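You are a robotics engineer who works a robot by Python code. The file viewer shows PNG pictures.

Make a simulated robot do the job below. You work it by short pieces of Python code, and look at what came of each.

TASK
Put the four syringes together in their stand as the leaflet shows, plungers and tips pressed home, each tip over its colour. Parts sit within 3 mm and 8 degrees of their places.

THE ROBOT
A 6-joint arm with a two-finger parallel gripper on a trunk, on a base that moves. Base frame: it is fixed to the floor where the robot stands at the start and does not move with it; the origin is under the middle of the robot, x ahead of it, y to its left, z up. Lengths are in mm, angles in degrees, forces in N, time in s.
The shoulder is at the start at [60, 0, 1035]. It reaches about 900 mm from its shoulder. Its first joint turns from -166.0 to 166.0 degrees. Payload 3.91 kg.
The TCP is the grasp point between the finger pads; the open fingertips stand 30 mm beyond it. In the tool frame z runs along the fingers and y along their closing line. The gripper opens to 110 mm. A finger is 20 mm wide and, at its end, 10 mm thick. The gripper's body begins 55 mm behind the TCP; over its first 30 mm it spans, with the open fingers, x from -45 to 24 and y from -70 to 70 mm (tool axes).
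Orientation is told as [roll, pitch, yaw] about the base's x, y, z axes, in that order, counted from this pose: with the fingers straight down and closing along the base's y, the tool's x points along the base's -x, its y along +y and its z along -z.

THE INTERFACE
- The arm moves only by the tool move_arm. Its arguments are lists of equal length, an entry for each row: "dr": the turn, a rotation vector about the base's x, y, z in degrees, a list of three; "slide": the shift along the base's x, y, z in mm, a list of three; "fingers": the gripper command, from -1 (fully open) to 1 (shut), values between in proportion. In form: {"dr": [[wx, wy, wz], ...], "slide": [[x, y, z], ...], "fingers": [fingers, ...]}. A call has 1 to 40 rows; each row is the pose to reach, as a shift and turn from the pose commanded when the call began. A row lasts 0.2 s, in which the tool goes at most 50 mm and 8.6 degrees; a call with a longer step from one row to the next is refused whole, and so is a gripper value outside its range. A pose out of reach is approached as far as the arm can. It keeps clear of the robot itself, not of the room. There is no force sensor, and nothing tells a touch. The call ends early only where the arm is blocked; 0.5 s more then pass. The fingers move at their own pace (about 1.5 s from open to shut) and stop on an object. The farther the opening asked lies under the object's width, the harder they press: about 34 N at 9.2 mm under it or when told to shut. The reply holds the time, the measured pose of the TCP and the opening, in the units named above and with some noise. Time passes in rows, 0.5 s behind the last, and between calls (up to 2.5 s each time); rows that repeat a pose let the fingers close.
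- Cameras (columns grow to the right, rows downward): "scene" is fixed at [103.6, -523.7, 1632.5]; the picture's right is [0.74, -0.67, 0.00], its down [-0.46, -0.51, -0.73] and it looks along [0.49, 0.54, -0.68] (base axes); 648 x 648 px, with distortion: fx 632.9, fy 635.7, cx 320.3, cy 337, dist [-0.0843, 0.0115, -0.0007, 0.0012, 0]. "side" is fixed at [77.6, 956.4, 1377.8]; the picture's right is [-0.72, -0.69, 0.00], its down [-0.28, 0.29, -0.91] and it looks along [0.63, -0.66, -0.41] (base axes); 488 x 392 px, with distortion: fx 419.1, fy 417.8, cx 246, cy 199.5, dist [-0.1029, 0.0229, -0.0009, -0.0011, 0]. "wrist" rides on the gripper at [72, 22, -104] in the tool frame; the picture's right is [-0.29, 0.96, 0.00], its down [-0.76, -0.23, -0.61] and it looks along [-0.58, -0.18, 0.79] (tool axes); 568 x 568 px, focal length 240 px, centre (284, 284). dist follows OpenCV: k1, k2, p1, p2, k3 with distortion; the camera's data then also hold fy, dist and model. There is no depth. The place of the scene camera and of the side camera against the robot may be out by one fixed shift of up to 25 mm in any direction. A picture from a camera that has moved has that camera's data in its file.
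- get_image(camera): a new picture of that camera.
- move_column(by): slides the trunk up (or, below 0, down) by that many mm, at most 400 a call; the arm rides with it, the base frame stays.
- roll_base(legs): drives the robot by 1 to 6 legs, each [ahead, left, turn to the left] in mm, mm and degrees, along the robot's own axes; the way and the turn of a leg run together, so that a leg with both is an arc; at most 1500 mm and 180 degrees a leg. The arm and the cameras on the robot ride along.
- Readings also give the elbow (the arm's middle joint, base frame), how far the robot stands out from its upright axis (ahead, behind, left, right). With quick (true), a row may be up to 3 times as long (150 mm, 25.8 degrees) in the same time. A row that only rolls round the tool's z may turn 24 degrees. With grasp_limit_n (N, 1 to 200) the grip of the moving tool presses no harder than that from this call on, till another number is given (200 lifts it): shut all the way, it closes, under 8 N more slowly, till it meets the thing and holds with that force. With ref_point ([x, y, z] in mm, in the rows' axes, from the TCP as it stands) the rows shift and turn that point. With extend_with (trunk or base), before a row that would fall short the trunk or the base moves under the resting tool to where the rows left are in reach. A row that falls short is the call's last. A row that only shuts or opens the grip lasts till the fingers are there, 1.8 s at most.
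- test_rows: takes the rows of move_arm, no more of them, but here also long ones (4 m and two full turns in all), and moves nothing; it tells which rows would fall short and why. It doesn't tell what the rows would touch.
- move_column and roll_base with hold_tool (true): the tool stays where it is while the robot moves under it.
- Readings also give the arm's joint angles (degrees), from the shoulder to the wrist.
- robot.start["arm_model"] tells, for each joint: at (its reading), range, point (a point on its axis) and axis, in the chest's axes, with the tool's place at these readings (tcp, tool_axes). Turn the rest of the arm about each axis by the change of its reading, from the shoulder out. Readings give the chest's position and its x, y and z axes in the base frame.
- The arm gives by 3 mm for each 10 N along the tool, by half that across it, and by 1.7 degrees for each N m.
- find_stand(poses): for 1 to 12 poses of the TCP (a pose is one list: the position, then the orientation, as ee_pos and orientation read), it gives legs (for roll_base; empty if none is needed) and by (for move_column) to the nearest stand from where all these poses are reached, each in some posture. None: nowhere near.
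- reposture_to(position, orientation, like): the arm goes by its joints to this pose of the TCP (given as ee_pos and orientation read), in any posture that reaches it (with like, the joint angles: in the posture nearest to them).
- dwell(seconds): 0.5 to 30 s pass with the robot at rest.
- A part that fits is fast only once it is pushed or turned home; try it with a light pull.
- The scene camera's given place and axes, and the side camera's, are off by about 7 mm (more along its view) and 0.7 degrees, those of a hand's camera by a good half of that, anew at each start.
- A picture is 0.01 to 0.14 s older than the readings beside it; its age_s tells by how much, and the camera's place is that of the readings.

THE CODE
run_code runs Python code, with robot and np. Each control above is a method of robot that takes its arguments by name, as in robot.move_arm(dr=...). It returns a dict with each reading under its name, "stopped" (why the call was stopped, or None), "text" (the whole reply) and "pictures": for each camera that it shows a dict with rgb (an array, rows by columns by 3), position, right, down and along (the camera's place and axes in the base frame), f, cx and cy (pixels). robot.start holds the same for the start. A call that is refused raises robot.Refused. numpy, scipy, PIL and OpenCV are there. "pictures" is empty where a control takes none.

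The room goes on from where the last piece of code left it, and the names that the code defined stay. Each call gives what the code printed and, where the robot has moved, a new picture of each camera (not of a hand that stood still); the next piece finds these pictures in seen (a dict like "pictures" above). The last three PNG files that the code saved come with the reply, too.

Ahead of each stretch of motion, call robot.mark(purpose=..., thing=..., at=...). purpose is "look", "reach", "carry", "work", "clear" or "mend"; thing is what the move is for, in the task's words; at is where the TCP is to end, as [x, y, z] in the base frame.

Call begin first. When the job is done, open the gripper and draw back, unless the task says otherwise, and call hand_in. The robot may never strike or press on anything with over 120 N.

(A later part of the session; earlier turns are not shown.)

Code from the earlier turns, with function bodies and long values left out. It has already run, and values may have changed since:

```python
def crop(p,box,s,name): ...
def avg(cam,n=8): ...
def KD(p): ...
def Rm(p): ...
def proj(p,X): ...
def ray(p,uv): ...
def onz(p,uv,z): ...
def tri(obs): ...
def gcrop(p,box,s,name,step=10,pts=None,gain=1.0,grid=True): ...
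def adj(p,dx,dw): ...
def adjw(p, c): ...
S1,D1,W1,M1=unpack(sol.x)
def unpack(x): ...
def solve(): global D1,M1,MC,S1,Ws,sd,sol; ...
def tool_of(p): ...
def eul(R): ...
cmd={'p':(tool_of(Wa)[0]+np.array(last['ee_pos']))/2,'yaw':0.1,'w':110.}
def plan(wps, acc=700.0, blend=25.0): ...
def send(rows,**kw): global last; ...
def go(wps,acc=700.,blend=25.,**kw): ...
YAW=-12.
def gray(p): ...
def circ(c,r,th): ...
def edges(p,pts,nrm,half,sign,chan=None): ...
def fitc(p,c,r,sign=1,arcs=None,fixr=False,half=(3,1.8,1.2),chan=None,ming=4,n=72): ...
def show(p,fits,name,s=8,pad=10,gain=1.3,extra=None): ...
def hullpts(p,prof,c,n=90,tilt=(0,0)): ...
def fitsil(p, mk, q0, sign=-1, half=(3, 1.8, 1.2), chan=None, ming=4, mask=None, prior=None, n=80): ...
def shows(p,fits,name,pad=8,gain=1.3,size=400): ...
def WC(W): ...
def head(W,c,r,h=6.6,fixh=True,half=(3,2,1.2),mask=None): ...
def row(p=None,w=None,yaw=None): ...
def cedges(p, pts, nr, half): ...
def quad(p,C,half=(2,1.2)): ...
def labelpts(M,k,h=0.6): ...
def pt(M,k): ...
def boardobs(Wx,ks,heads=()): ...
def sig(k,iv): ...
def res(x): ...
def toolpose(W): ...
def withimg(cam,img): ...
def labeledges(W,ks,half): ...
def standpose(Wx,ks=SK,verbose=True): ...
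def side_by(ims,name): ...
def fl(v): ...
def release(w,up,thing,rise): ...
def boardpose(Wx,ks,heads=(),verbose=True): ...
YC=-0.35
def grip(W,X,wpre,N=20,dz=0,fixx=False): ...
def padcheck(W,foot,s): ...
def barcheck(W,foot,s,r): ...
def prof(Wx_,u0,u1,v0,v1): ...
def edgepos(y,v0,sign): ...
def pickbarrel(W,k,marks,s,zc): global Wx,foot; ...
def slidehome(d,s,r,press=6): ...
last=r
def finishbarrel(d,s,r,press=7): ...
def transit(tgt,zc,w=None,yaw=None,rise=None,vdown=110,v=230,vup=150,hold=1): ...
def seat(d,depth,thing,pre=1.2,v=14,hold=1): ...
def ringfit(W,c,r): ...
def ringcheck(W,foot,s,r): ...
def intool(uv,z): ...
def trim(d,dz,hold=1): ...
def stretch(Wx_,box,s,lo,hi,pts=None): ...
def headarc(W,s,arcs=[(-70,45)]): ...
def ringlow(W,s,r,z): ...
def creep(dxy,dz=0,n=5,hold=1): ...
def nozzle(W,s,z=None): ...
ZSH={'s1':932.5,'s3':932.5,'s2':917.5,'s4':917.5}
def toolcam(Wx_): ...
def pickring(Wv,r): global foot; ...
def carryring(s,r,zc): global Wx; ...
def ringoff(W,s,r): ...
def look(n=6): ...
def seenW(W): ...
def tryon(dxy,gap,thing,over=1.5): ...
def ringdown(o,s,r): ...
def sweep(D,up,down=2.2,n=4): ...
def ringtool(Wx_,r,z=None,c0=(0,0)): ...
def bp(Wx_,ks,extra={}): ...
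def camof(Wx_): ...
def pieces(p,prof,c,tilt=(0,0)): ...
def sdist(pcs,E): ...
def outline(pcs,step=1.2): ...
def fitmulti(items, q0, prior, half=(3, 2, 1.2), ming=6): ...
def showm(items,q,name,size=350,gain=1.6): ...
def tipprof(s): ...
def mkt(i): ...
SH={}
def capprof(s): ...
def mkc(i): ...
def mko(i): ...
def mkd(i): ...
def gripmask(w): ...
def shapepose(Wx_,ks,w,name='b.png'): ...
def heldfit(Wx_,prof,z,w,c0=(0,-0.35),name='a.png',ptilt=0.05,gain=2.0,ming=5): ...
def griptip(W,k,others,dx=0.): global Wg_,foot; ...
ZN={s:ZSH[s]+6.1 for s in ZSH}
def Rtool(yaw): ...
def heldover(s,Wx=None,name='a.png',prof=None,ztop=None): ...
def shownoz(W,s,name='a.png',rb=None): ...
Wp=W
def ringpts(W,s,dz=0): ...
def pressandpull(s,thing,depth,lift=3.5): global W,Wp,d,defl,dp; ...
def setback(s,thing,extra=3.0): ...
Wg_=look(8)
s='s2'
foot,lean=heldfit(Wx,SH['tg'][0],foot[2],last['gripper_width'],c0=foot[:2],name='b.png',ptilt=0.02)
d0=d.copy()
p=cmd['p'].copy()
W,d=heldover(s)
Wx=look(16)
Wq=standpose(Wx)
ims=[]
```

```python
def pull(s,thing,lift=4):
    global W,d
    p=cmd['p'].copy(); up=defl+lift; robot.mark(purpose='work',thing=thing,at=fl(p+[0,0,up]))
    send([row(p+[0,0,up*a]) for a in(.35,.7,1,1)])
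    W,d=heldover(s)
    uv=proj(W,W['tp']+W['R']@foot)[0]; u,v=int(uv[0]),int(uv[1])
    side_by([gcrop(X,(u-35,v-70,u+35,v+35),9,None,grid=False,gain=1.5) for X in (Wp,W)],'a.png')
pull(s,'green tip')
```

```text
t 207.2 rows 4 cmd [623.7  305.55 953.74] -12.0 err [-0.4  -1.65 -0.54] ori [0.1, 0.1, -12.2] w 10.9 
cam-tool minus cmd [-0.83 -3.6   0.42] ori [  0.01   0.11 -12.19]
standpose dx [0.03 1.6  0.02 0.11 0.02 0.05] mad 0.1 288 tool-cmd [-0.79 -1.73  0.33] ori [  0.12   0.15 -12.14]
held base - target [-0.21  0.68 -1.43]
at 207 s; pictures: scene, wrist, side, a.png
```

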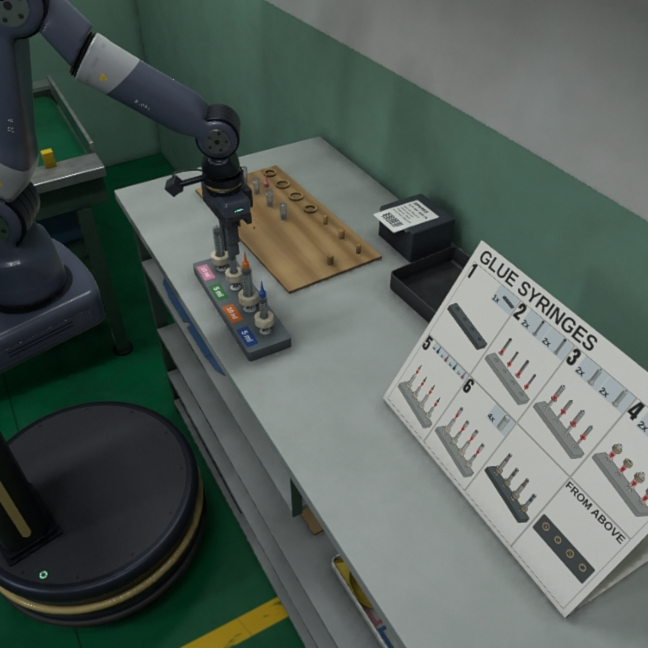

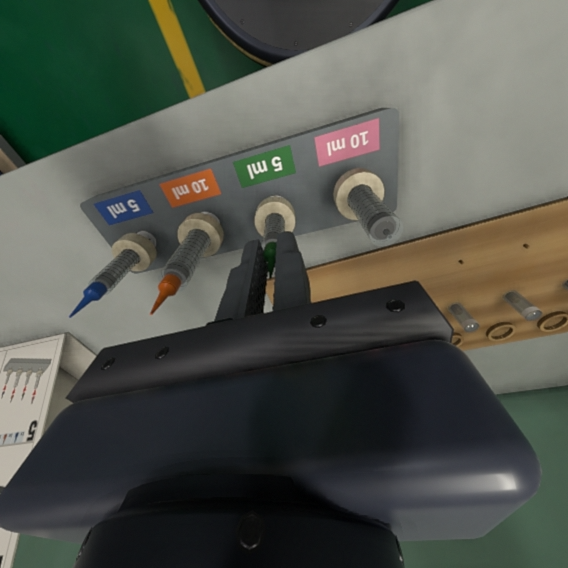

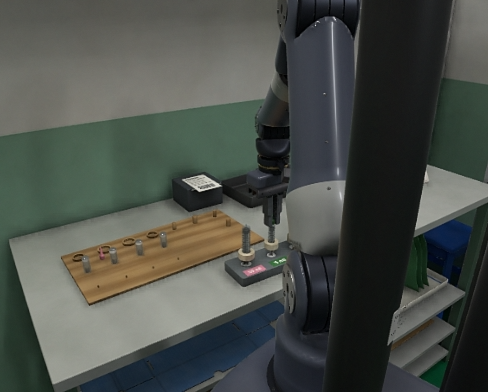

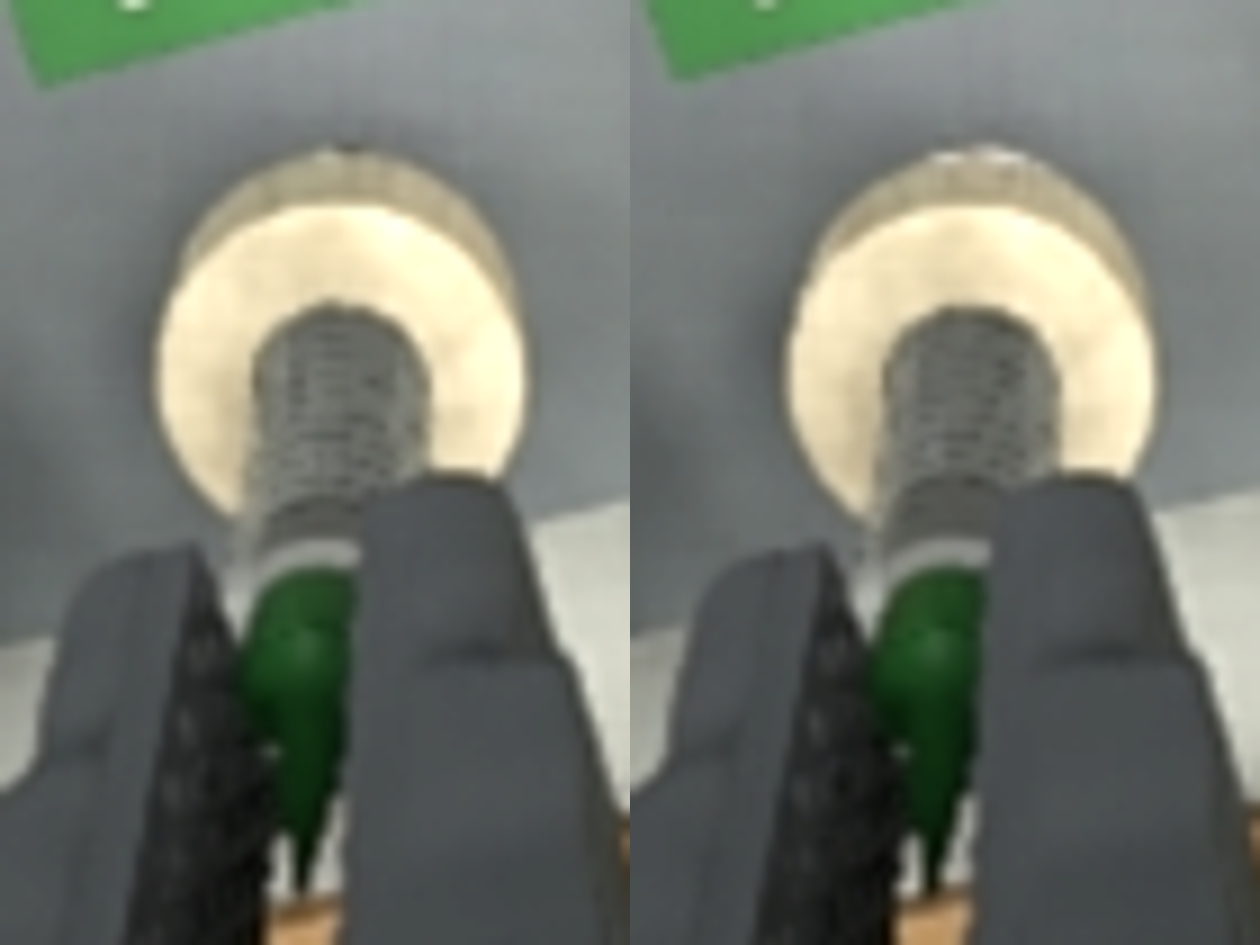

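```python
dq,df=setback('s2','green tip')
assert abs(dq[2]-dp[2])<0.8
release(25,max(df-0.7,0),'green tip',42)
k='tp'
tgt=np.r_[SH[k][1][:2],858.5]-np.array([-1.0,-1.7,0])-Rtool(YAW)@np.array([0,YC,0])
robot.mark(purpose='reach',thing='pink tip',at=fl(tgt))
transit(tgt,(995,918),w=25,vdown=90,hold=2)
Wx=look(8); W=shapepose(Wx,['tp','c1','c2','c3','c4','d1','d2','d3','d4'],last['gripper_width'])
print(W['R'].T@(SH[k][1]-W['tp']))
```

```text
t 208.0 rows 4 cmd [623.7  305.55 946.42] -12.0 err [-1.3  -1.25  4.08] ori [-0.1, -0.1, -12.1] w 10.9 
cam-tool minus cmd [-1.11 -2.16  5.08] ori [ -0.1    0.03 -12.14]
standpose dx [ 0.11  0.56 -1.34  0.08  0.01 -0.01] mad 0.1 288 tool-cmd [-1.03 -1.47  3.66] ori [ -0.02   0.06 -12.15]
held base - target [-0.41  0.85 -5.42]
t 208.7 rows 2 cmd [623.7  305.55 949.38] -12.0 err [-1.4  -1.25 -0.58] ori [-0.1, 0.0, -12.1] w 25.0 
t 212.0 rows 16 cmd [920.42 581.81 858.5 ] -12.0 err [-0.92 -2.41 -0.9 ] ori [-0.1, -0.1, -12.1] w 25.1 
cam-tool minus cmd [-1.43 -2.62 -0.71] ori [ -0.06   0.02 -12.19]
shapepose ['tp', 'c1', 'c2', 'c3', 'c4', 'd2', 'd3'] dx [ 0.43 -0.22 -0.23 -0.07  0.   -0.01] sd [0.11 0.08 0.08] tool-cmd [-1.02 -2.98 -0.88] ori [ -0.13   0.01 -12.2 ]
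[ 0.24  0.98 32.74]
at 212 s; pictures: scene, wrist, side, b.png
```

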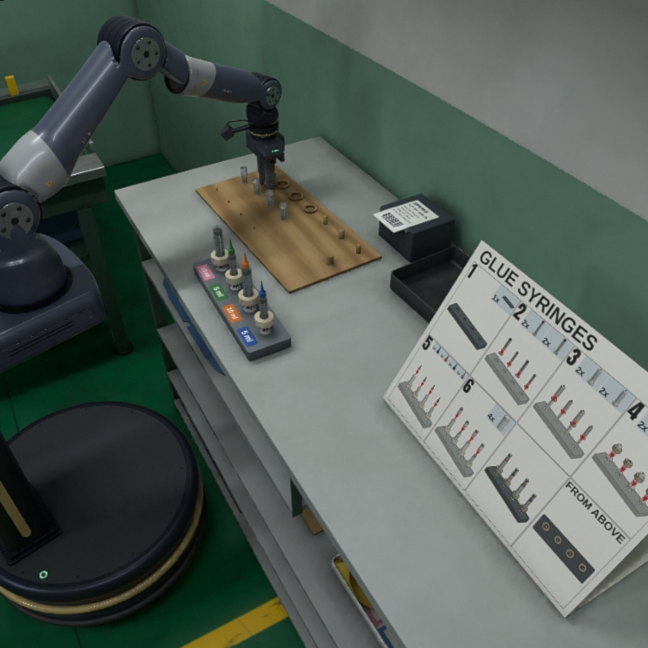

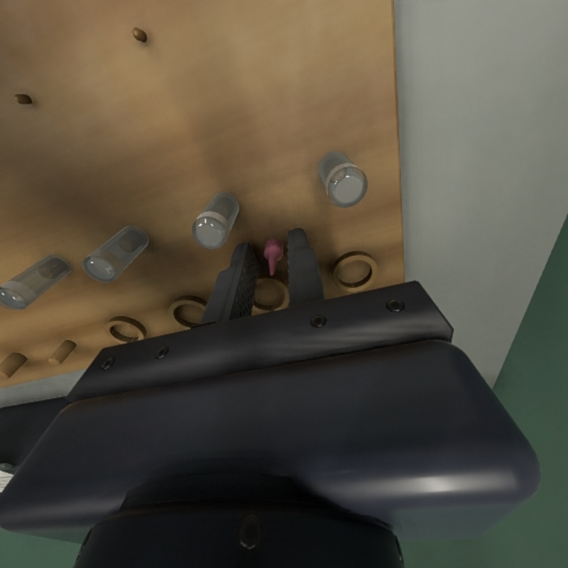

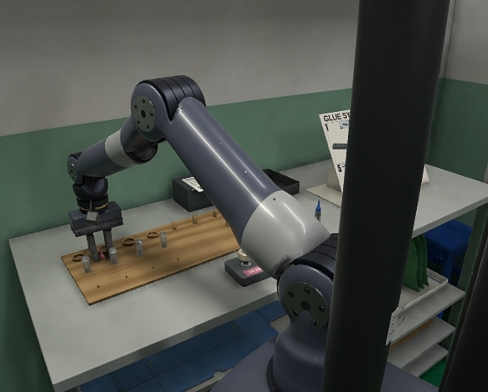

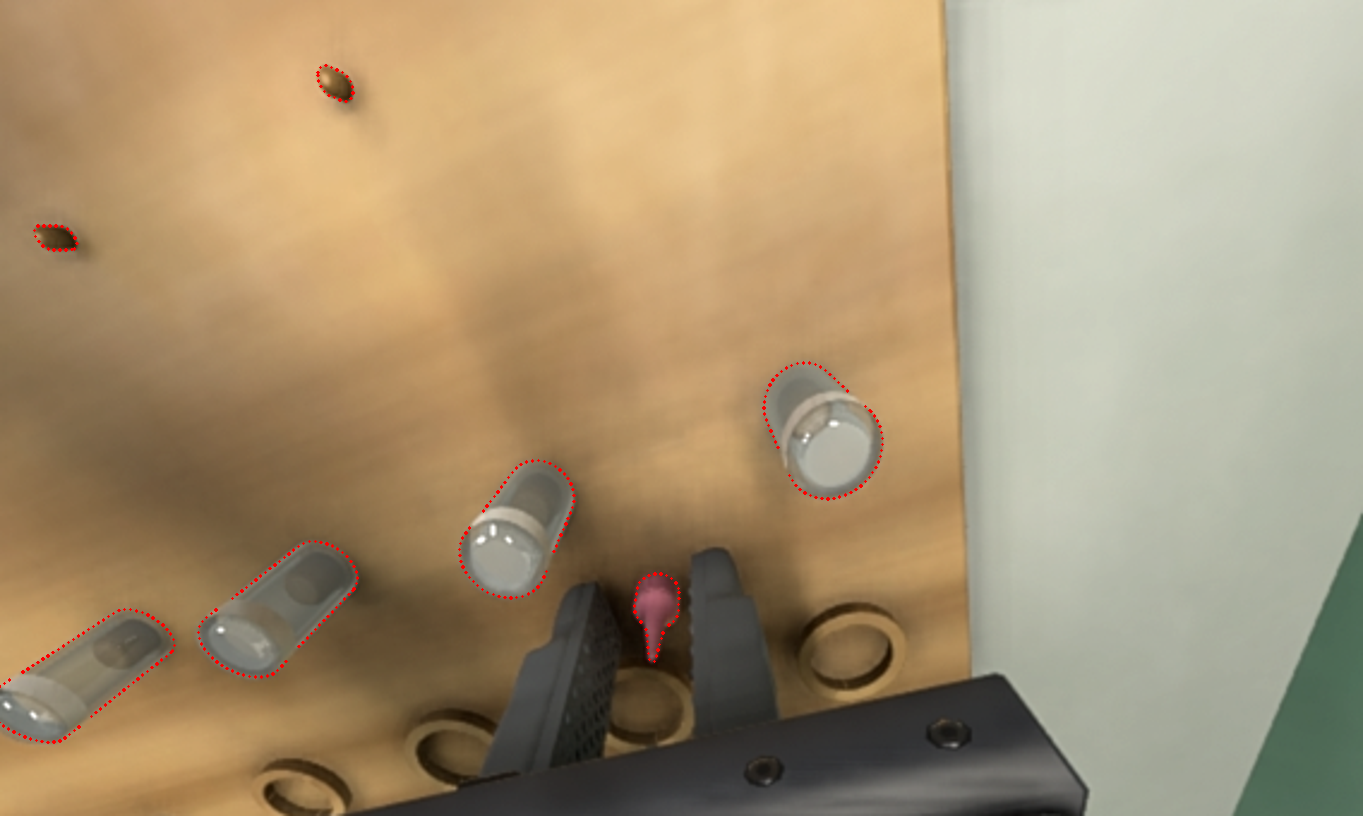

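```python
def grip2(W,k,others,thing,zt,w0,wmid,f=22,gain=.7,dx=0.):
    global foot,Wg_,lean
    q=W['R'].T@(SH[k][1]-W['tp']); p=cmd['p']+W['R']@np.array([(q[0]-dx)*gain,(q[1]-YC)*gain,0])-[0,0,(q[2]-zt)]
    robot.mark(purpose='reach',thing=thing,at=fl(p))
    send([row(p,wmid),row(p,0),row(p,0)],grasp_limit_n=f)
    Wg_=look(8); W=shapepose(Wg_,others,last['gripper_width']); z=(W['R'].T@(SH[k][1]-W['tp'])); print('where it stood, in tool',z)
    foot,lean=heldfit(Wg_,SH[k][0],z[2],last['gripper_width'],c0=z[:2],ptilt=0.02); return W
W=grip2(W,'tp',['c1','c2','c3','c4','d2','d3'],'pink tip',32.9,25,19)
```

```text
t 213.3 rows 3 cmd [920.45 582.76 858.65] -12.0 err [-1.75 -2.16 -0.65] ori [-0.2, 0.0, -12.2] w 11.1 
cam-tool minus cmd [-1.19 -2.66 -1.36] ori [ -0.23   0.24 -12.17]
shapepose ['c1', 'c2', 'c3', 'c4', 'd2', 'd3'] dx [-0.17  0.42  0.33 -0.01 -0.1  -0.06] sd [0.12 0.09 0.08] tool-cmd [-1.23 -2.34 -0.91] ori [ -0.23   0.14 -12.23]
where it stood, in tool [-0.34 -0.48 32.87]
held: base [ 0.67 -0.63] lean deg [-1.62  0.47] mad 0.16 [41]
at 213 s; pictures: scene, wrist, side, b.png, a.png
```

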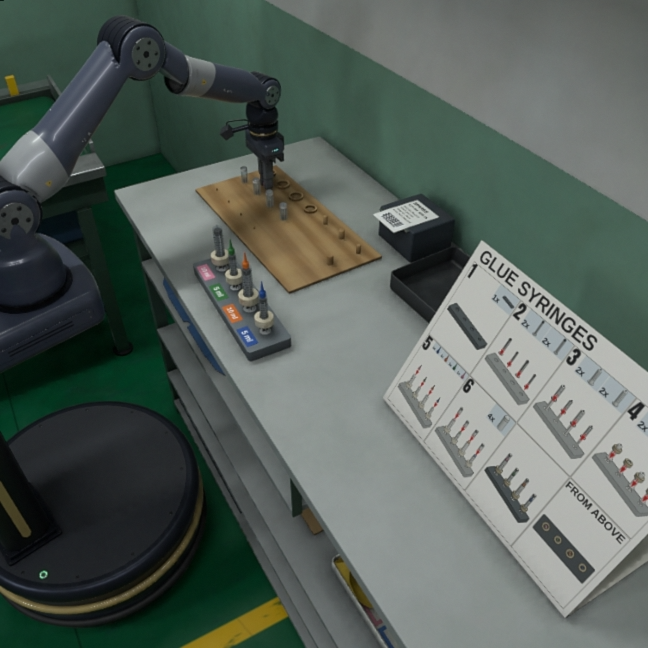

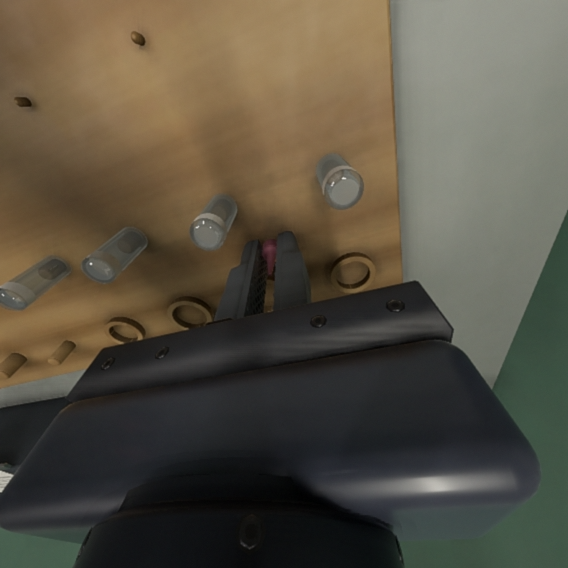

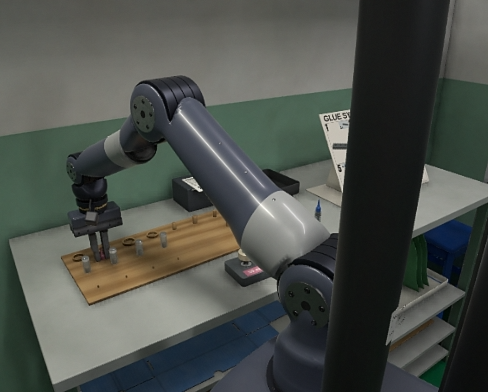

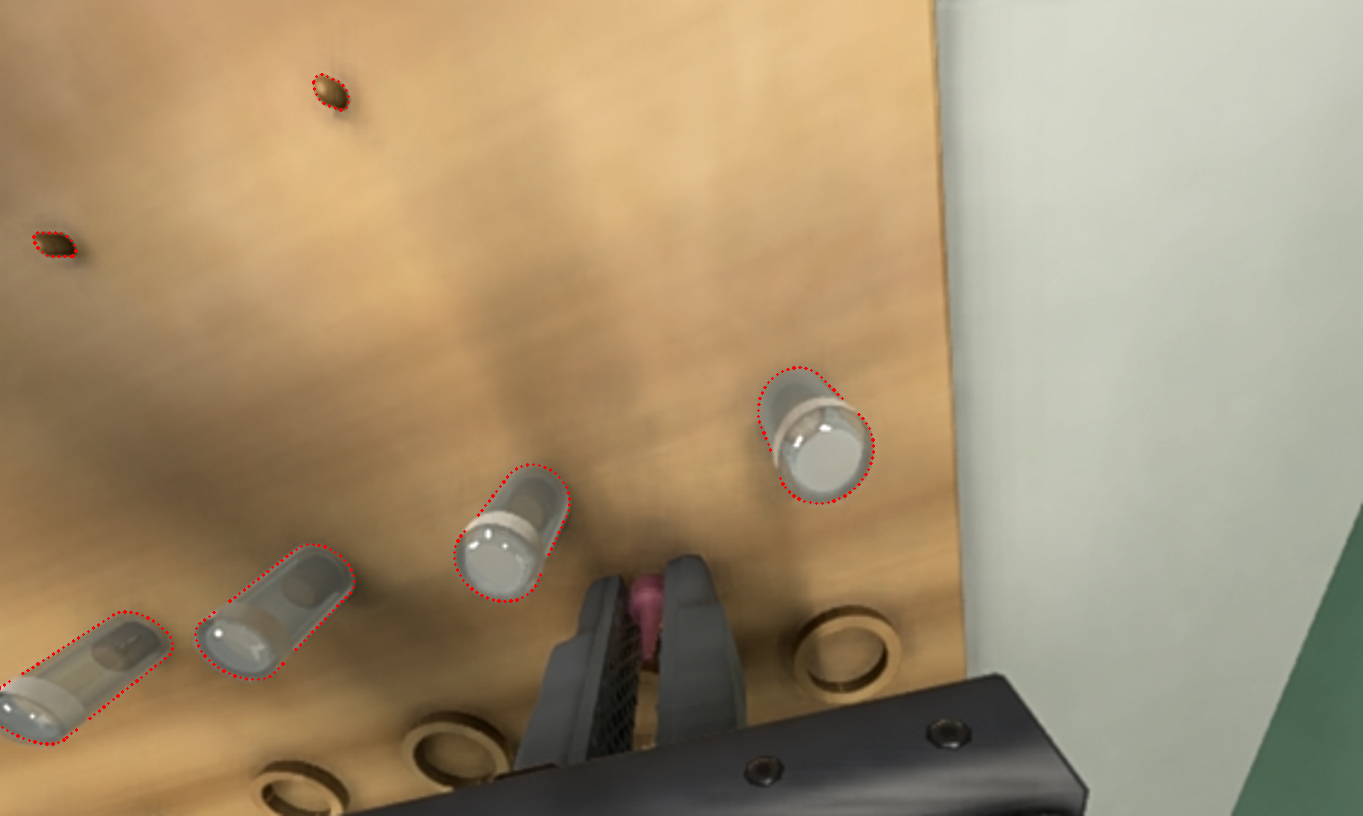

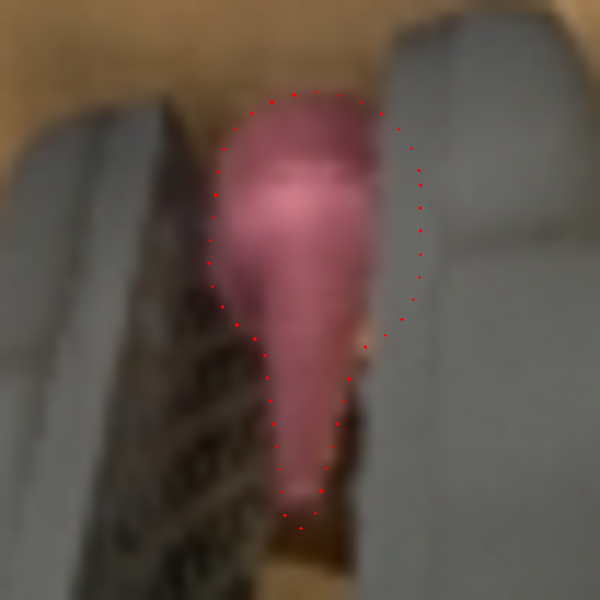

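```python
s='s1'; foot=np.array([0.2,-0.4,32.9])
tgt=np.r_[M1[s][:2],ZN[s]+2.5]-Rtool(YAW)@foot-np.array([-0.9,-1.7,-0.5])
robot.mark(purpose='carry',thing='pink tip',at=fl(tgt))
transit(tgt,(945,tgt[2]+28),rise=(8,70),vdown=70,hold=2)
Wx=look(8); foot,lean=heldfit(Wx,SH['tp'][0],foot[2],last['gripper_width'],c0=foot[:2],name='b.png',ptilt=0.02)
W,d=heldover(s,Wx); shownoz(W,s)
def tipfit(Wq,s_,k_):
    items=[(Wq,lambda q:(SH[k_][0],q[:3],(0,0)),lambda p,nr=None:np.ones(len(p),bool))]
    q,mad,ns=fitmulti(items,np.r_[M1[s_][:2],ZSH[s_]],np.array([.4,.4,3]),half=(3,2,1.5,1.2),ming=5)
    print(s_,q-np.r_[M1[s_][:2],ZSH[s_]],round(mad,2),ns); return q
for s_,k_ in(('s4','tb'),('s3','to'),('s2','tg')): tipfit(W,s_,k_)
```

```text
t 216.4 rows 15 cmd [642.23 372.69 974.5 ] -12.0 err [-1.33 -3.19 -0.8 ] ori [-0.2, 0.0, -12.2] w 11.0 
cam-tool minus cmd [-2.86 -2.82 -0.61] ori [ -0.21   0.32 -12.25]
held: base [ 0.54 -0.46] lean deg [-0.39  0.2 ] mad 0.13 [36]
standpose dx [ 1.19  0.39 -0.14  0.01 -0.13  0.02] mad 0.1 288 tool-cmd [-1.41 -2.4  -0.62] ori [ -0.18   0.19 -12.23]
held base - target [-0.98 -0.76  2.39]
s4 [ 0.29 -0.26 -1.04] 0.1 [86]
s3 [ 0.21 -0.37 -0.6 ] 0.1 [86]
s2 [ 0.28 -0.41 -1.17] 0.1 [69]
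at 216 s; pictures: scene, wrist, side, b.png, a.png
```

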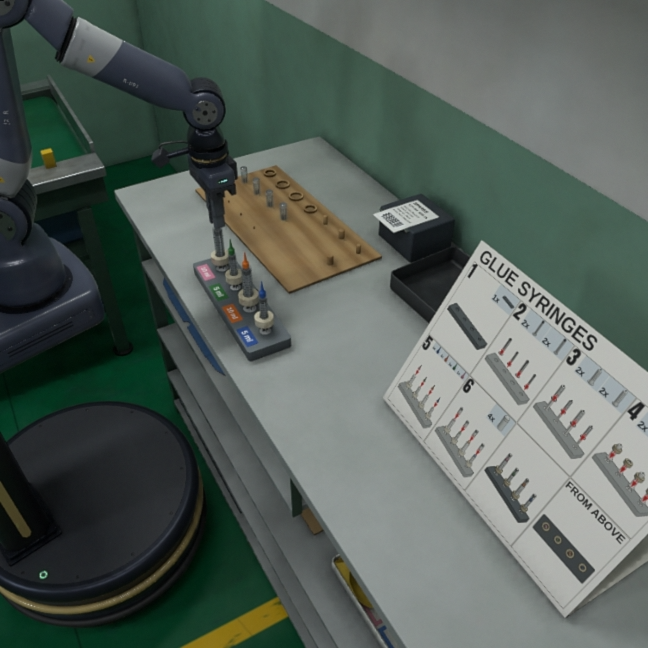

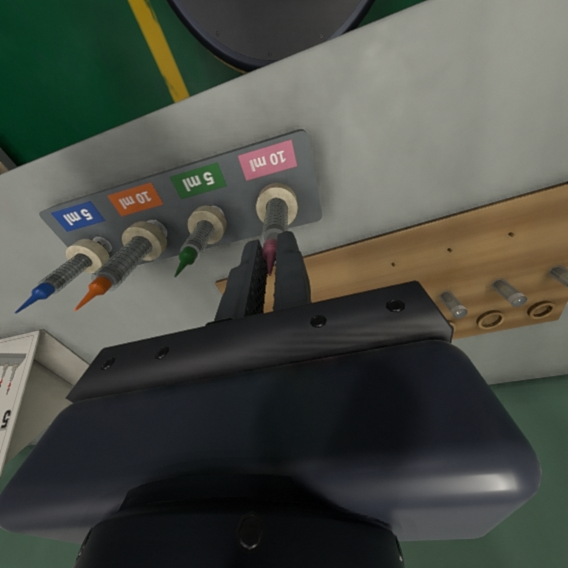

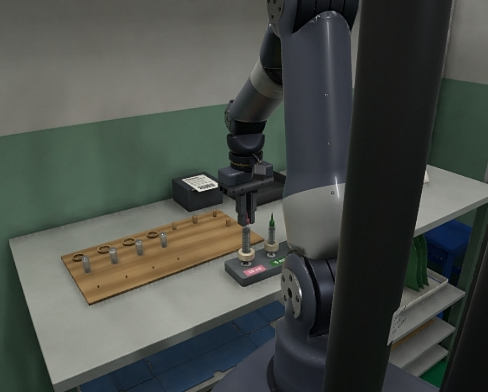

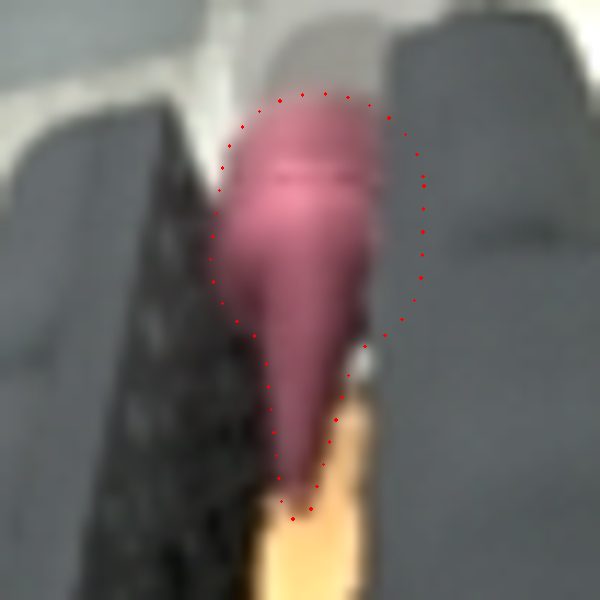

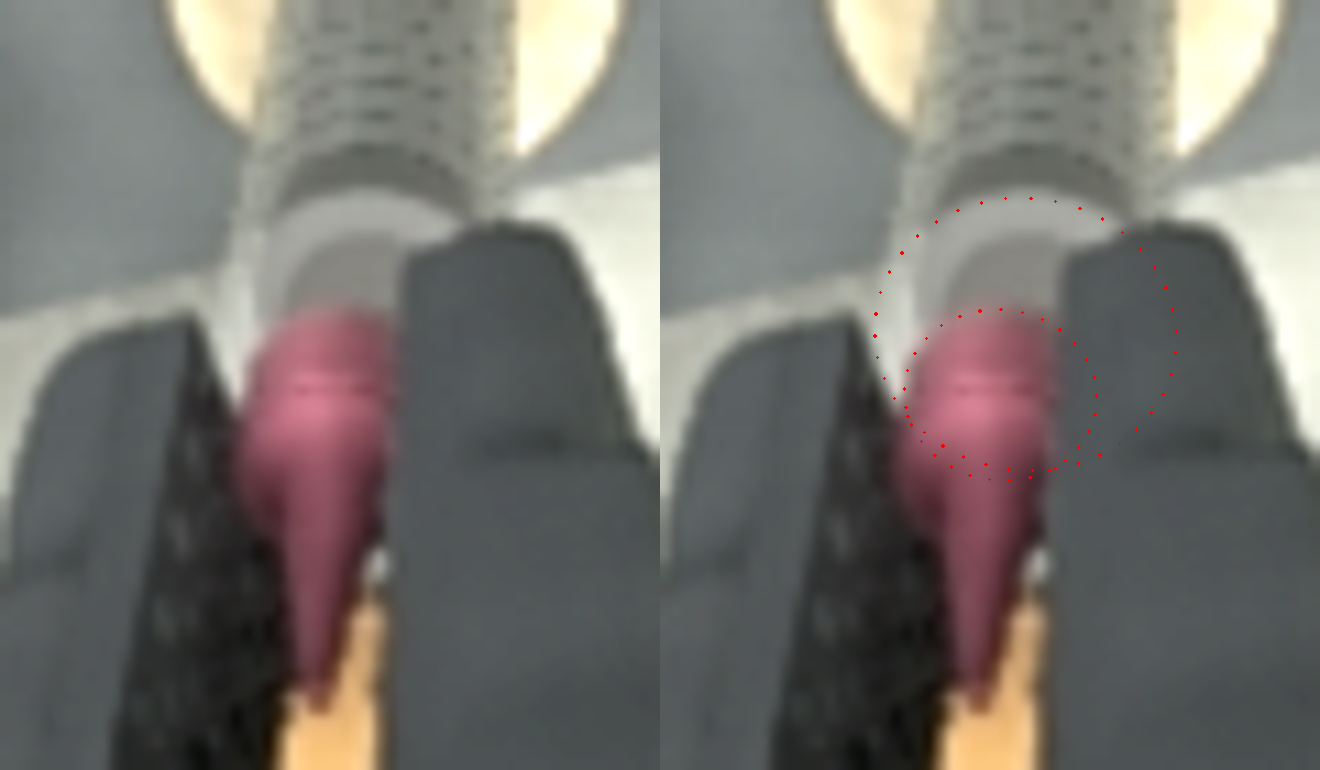

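```python
p=cmd['p']+[0.6,0.45,0]
robot.mark(purpose='work',thing='pink tip',at=fl(p-[0,0,7.6]))
send([row(p-[0,0,z]) for z in(0.8,2.2,3.9,5.8,7.6,7.6)])
W,d=heldover(s); shownoz(W,s)
```

```text
t 217.7 rows 6 cmd [642.83 373.14 966.9 ] -12.0 err [-0.73 -1.34  1.6 ] ori [-0.2, 0.1, -12.2] w 11.0 
cam-tool minus cmd [-0.97 -2.82  1.23] ori [ -0.36   0.24 -12.21]
standpose dx [ 0.52  1.32  0.19  0.09 -0.05 -0.02] mad 0.1 288 tool-cmd [-0.38 -1.37  1.41] ori [ -0.27   0.22 -12.24]
held base - target [ 0.62  0.67 -3.19]
at 218 s; pictures: scene, wrist, side, a.png
```

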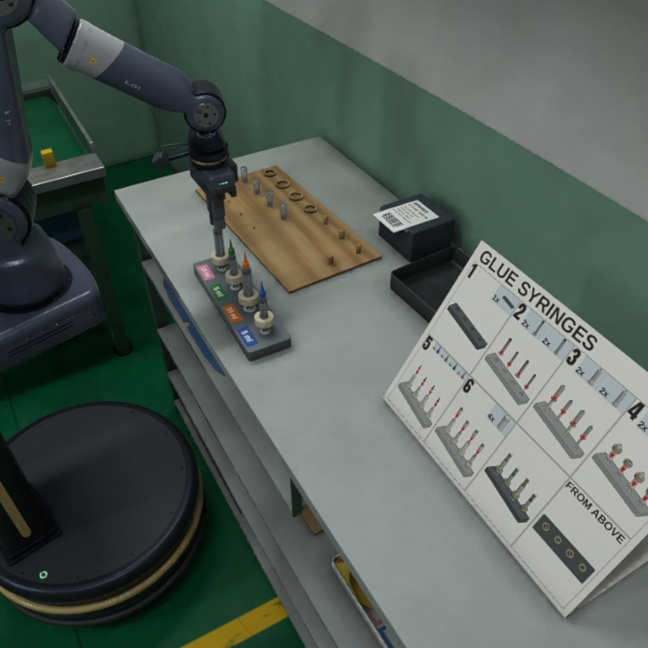

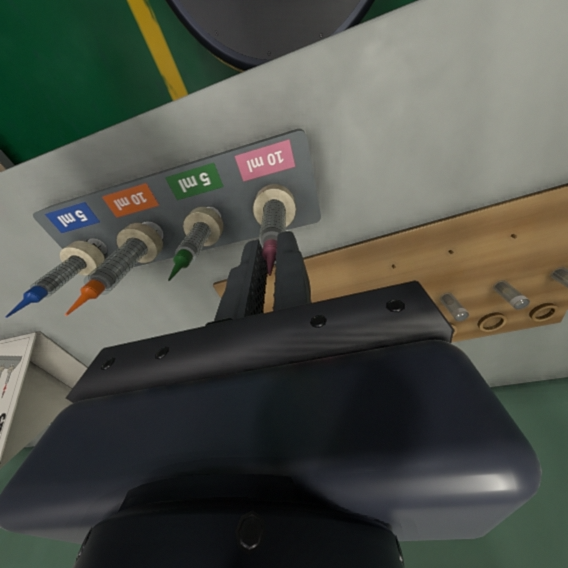

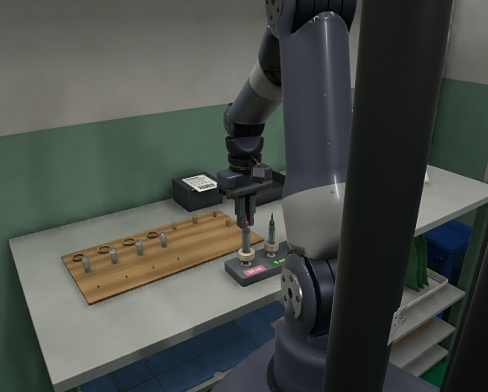

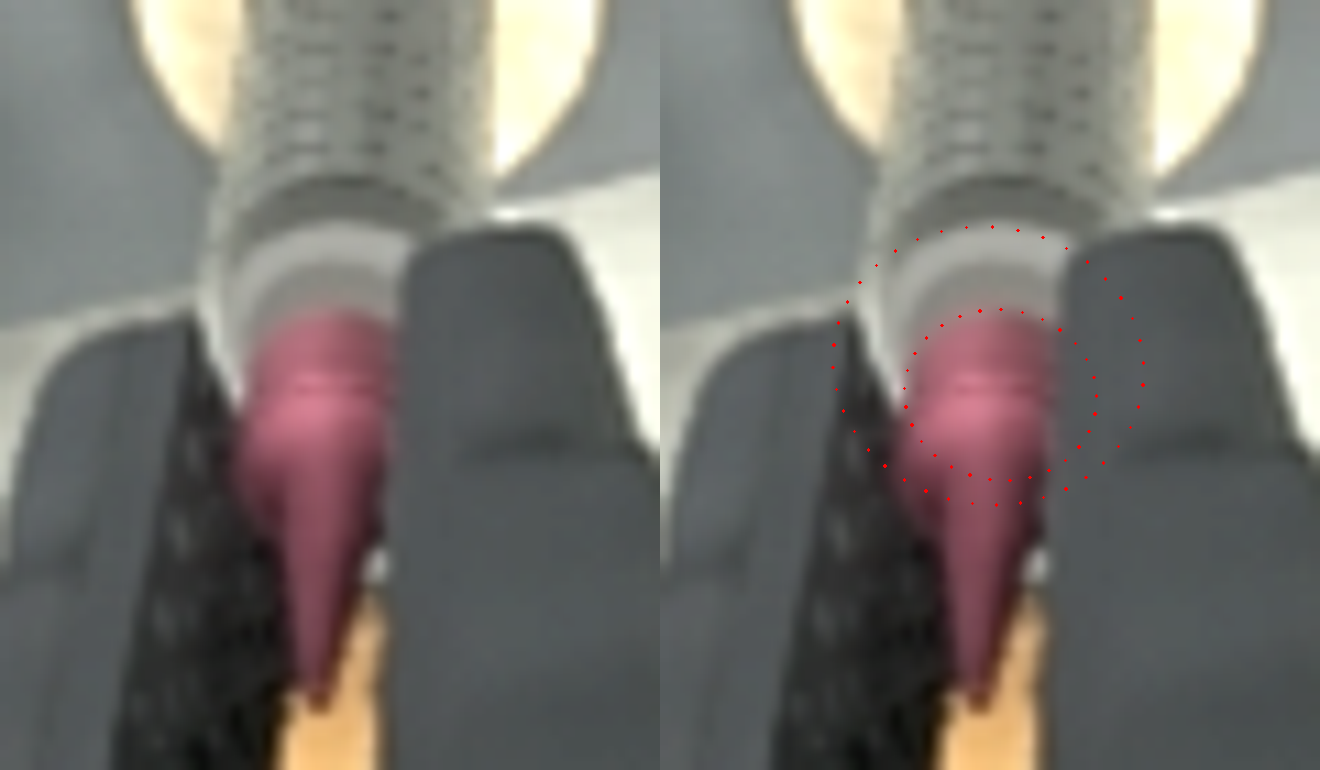

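```python
p=cmd['p']+[-0.3,-0.3,0]
robot.mark(purpose='work',thing='pink tip',at=fl(p-[0,0,9.8]))
send([row(p-[0,0,z]) for z in(1.5,3.5,5.6,7.7,9.8,9.8)])
Wp,dp=heldover(s); defl=Wp['tp'][2]-cmd['p'][2]
assert dp[2]<-6
pull(s,'pink tip')
```

```text
t 219.0 rows 6 cmd [642.53 372.84 957.1 ] -12.0 err [-0.13 -1.84  8.9 ] ori [-0.3, -0.1, -12.4] w 11.0 
cam-tool minus cmd [-1.28 -2.6   8.  ] ori [ -0.18   0.06 -12.25]
standpose dx [ 0.86  0.83 -0.14  0.   -0.07  0.02] mad 0.1 288 tool-cmd [-0.27 -1.74  7.93] ori [ -0.16  -0.01 -12.23]
held base - target [ 0.58  0.03 -6.47]
t 220.0 rows 4 cmd [642.53 372.84 969.03] -12.0 err [-0.93 -1.84  0.57] ori [-0.2, 0.2, -12.3] w 11.0 
cam-tool minus cmd [-1.46 -1.63 -0.84] ori [ -0.21   0.23 -12.19]
standpose dx [ 0.57  0.43  0.45 -0.03 -0.05 -0.04] mad 0.1 288 tool-cmd [-0.84 -1.29 -0.3 ] ori [ -0.22   0.17 -12.24]
held base - target [-0.11  0.47 -2.77]
at 220 s; pictures: scene, wrist, side, a.png
```

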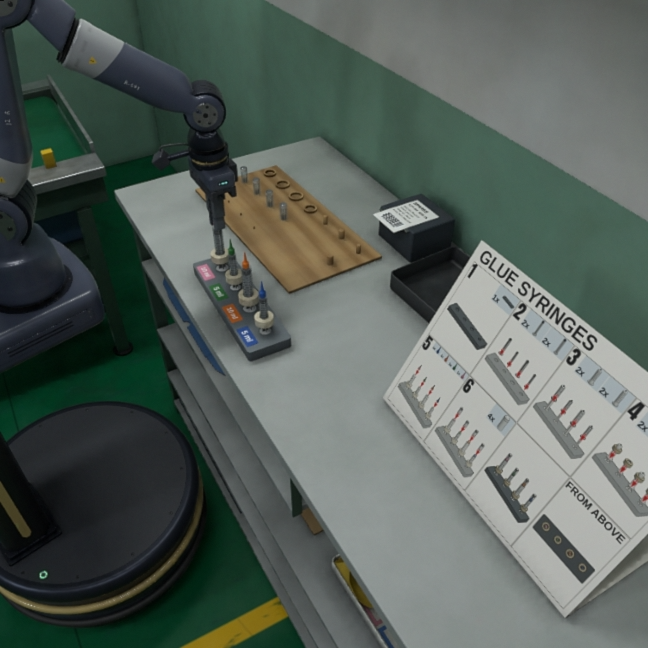

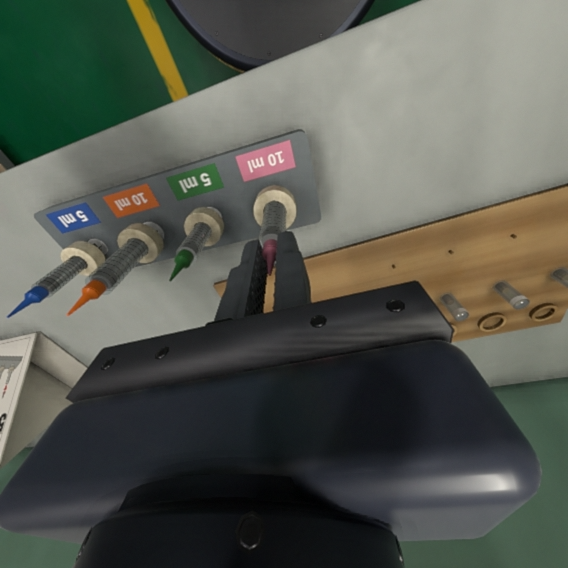

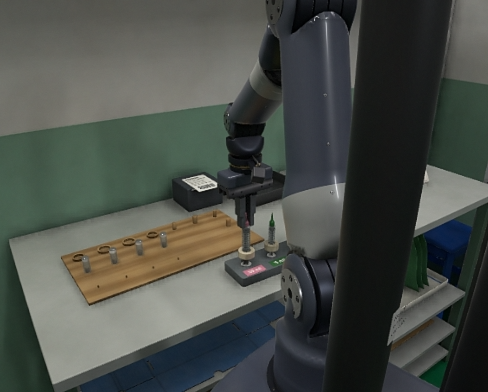

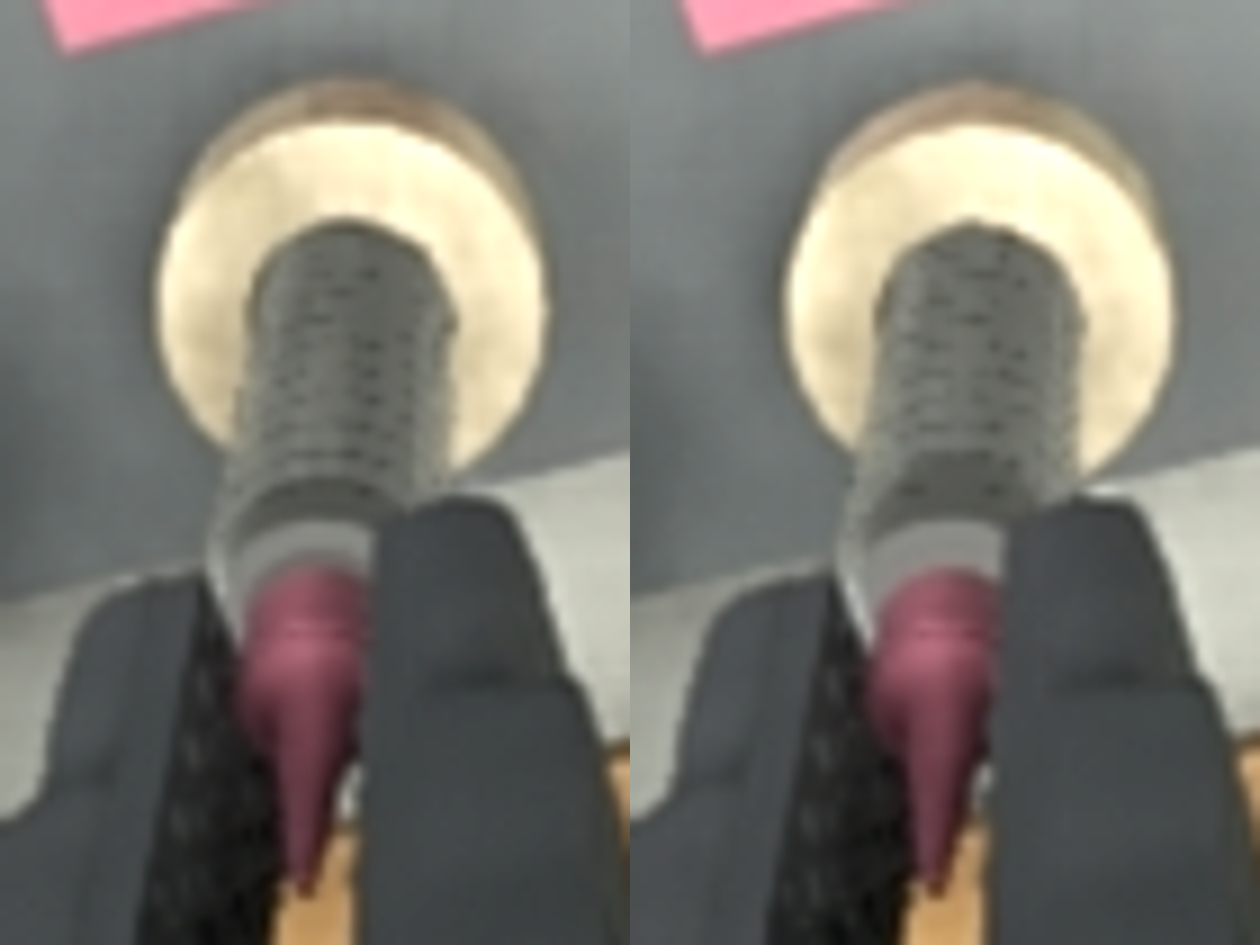

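```python
dq,df=setback('s1','pink tip')
assert abs(dq[2]-dp[2])<0.8
release(30,max(df-0.7,0),'pink tip',42)
CG=42.
def tocap(k,zs,keys,zend=922):
    global W
    tgt=np.r_[SH[k][1][:2],SH[k][1][2]+CG]-np.array([-1.1,-2.0,-0.5])-Rtool(YAW)@np.array([0,YC,0])
    robot.mark(purpose='reach',thing='cap',at=fl(tgt))
    transit(tgt,(zs,zend),w=30,vdown=90,hold=2)
    Wx=look(8); W=shapepose(Wx,keys,last['gripper_width'])
    print('cap in tool',W['R'].T@(SH[k][1]-W['tp']))
tocap('c4',1010,['c1','c2','c3','c4','d1','d2','d3','d4'])
```

```text
t 220.8 rows 4 cmd [642.53 372.84 962.33] -12.0 err [-0.63 -2.04  2.67] ori [-0.3, 0.2, -12.3] w 11.0 
cam-tool minus cmd [-1.44 -1.59  2.81] ori [ -0.27   0.22 -12.15]
standpose dx [ 1.06  0.22 -0.15  0.02 -0.11 -0.08] mad 0.1 288 tool-cmd [-0.24 -1.44  2.77] ori [ -0.23   0.11 -12.23]
held base - target [ 0.52  0.31 -6.4 ]
t 221.7 rows 2 cmd [642.53 372.84 964.4 ] -12.0 err [-0.13 -1.14 -0.2 ] ori [-0.3, 0.2, -12.3] w 30.1 
t 224.4 rows 12 cmd [859.6  442.95 867.2 ] -12.0 err [-0.6  -0.05 -0.3 ] ori [-0.3, 0.2, -12.3] w 30.1 
cam-tool minus cmd [-1.35  0.32 -1.37] ori [ -0.2    0.27 -12.25]
shapepose ['c2', 'c3', 'c4', 'd3', 'd4'] dx [ 0.55 -0.35 -0.14 -0.03 -0.02 -0.03] sd [0.16 0.14 0.1 ] tool-cmd [-0.79 -0.14 -1.47] ori [ -0.23   0.25 -12.28]
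cap in tool [-0.27 -2.07 41.04]
at 224 s; pictures: scene, wrist, side, b.png
```

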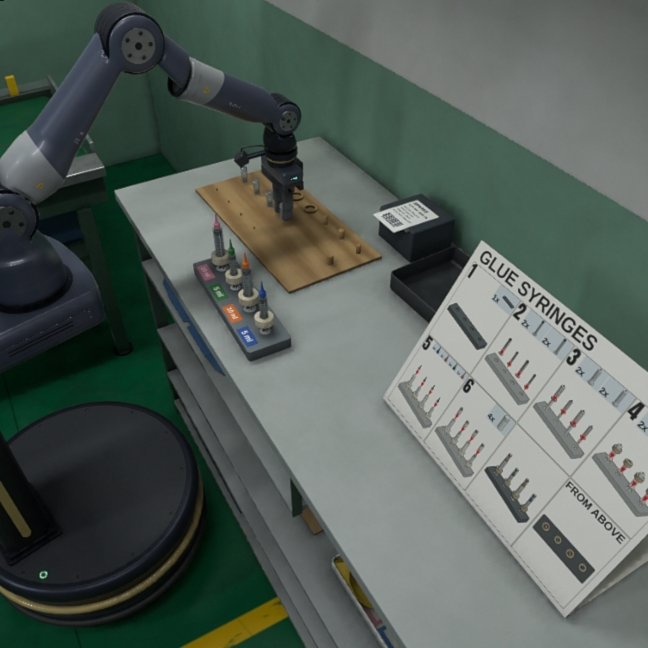

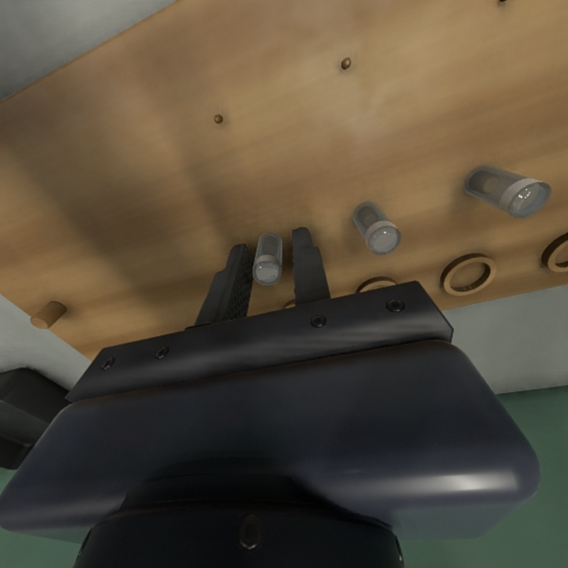

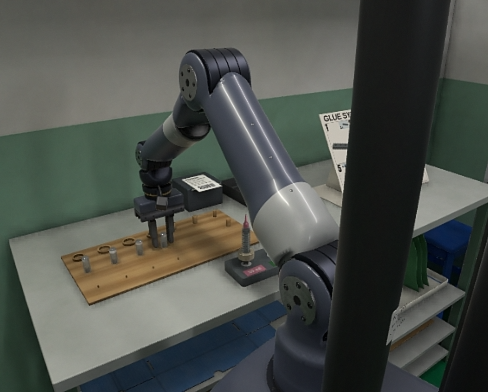

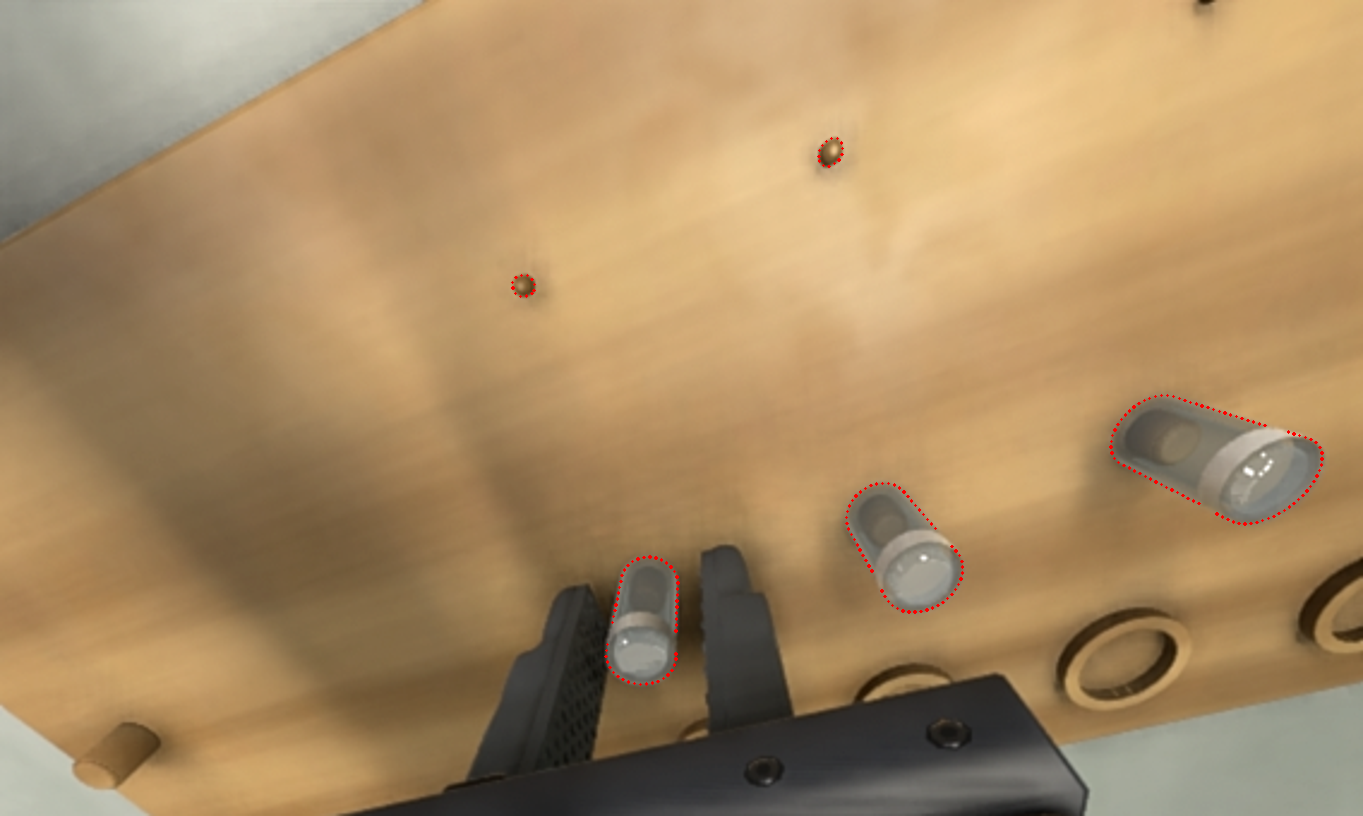

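```python
W=grip2(W,'c4',['c2','c3','d3','d4'],'cap',41.3,30,24,f=20,gain=.6)
```

```text
t 225.6 rows 3 cmd [859.54 441.91 867.46] -12.0 err [-0.04 -0.71 -0.56] ori [-0.1, 0.2, -12.2] w 15.8 
cam-tool minus cmd [-0.51 -0.27  0.29] ori [ -0.09   0.3  -12.12]
shapepose ['c2', 'c3', 'd3', 'd4'] dx [ 0.21 -0.27 -1.04 -0.02  0.01 -0.13] sd [0.17 0.14 0.1 ] tool-cmd [-0.43 -0.72 -0.75] ori [ -0.11   0.31 -12.25]
where it stood, in tool [ 0.32 -0.63 42.01]
held: base [-0.05 -0.57] lean deg [-1.16 -0.28] mad 0.11 [63]
at 226 s; pictures: scene, wrist, side, b.png, a.png
```

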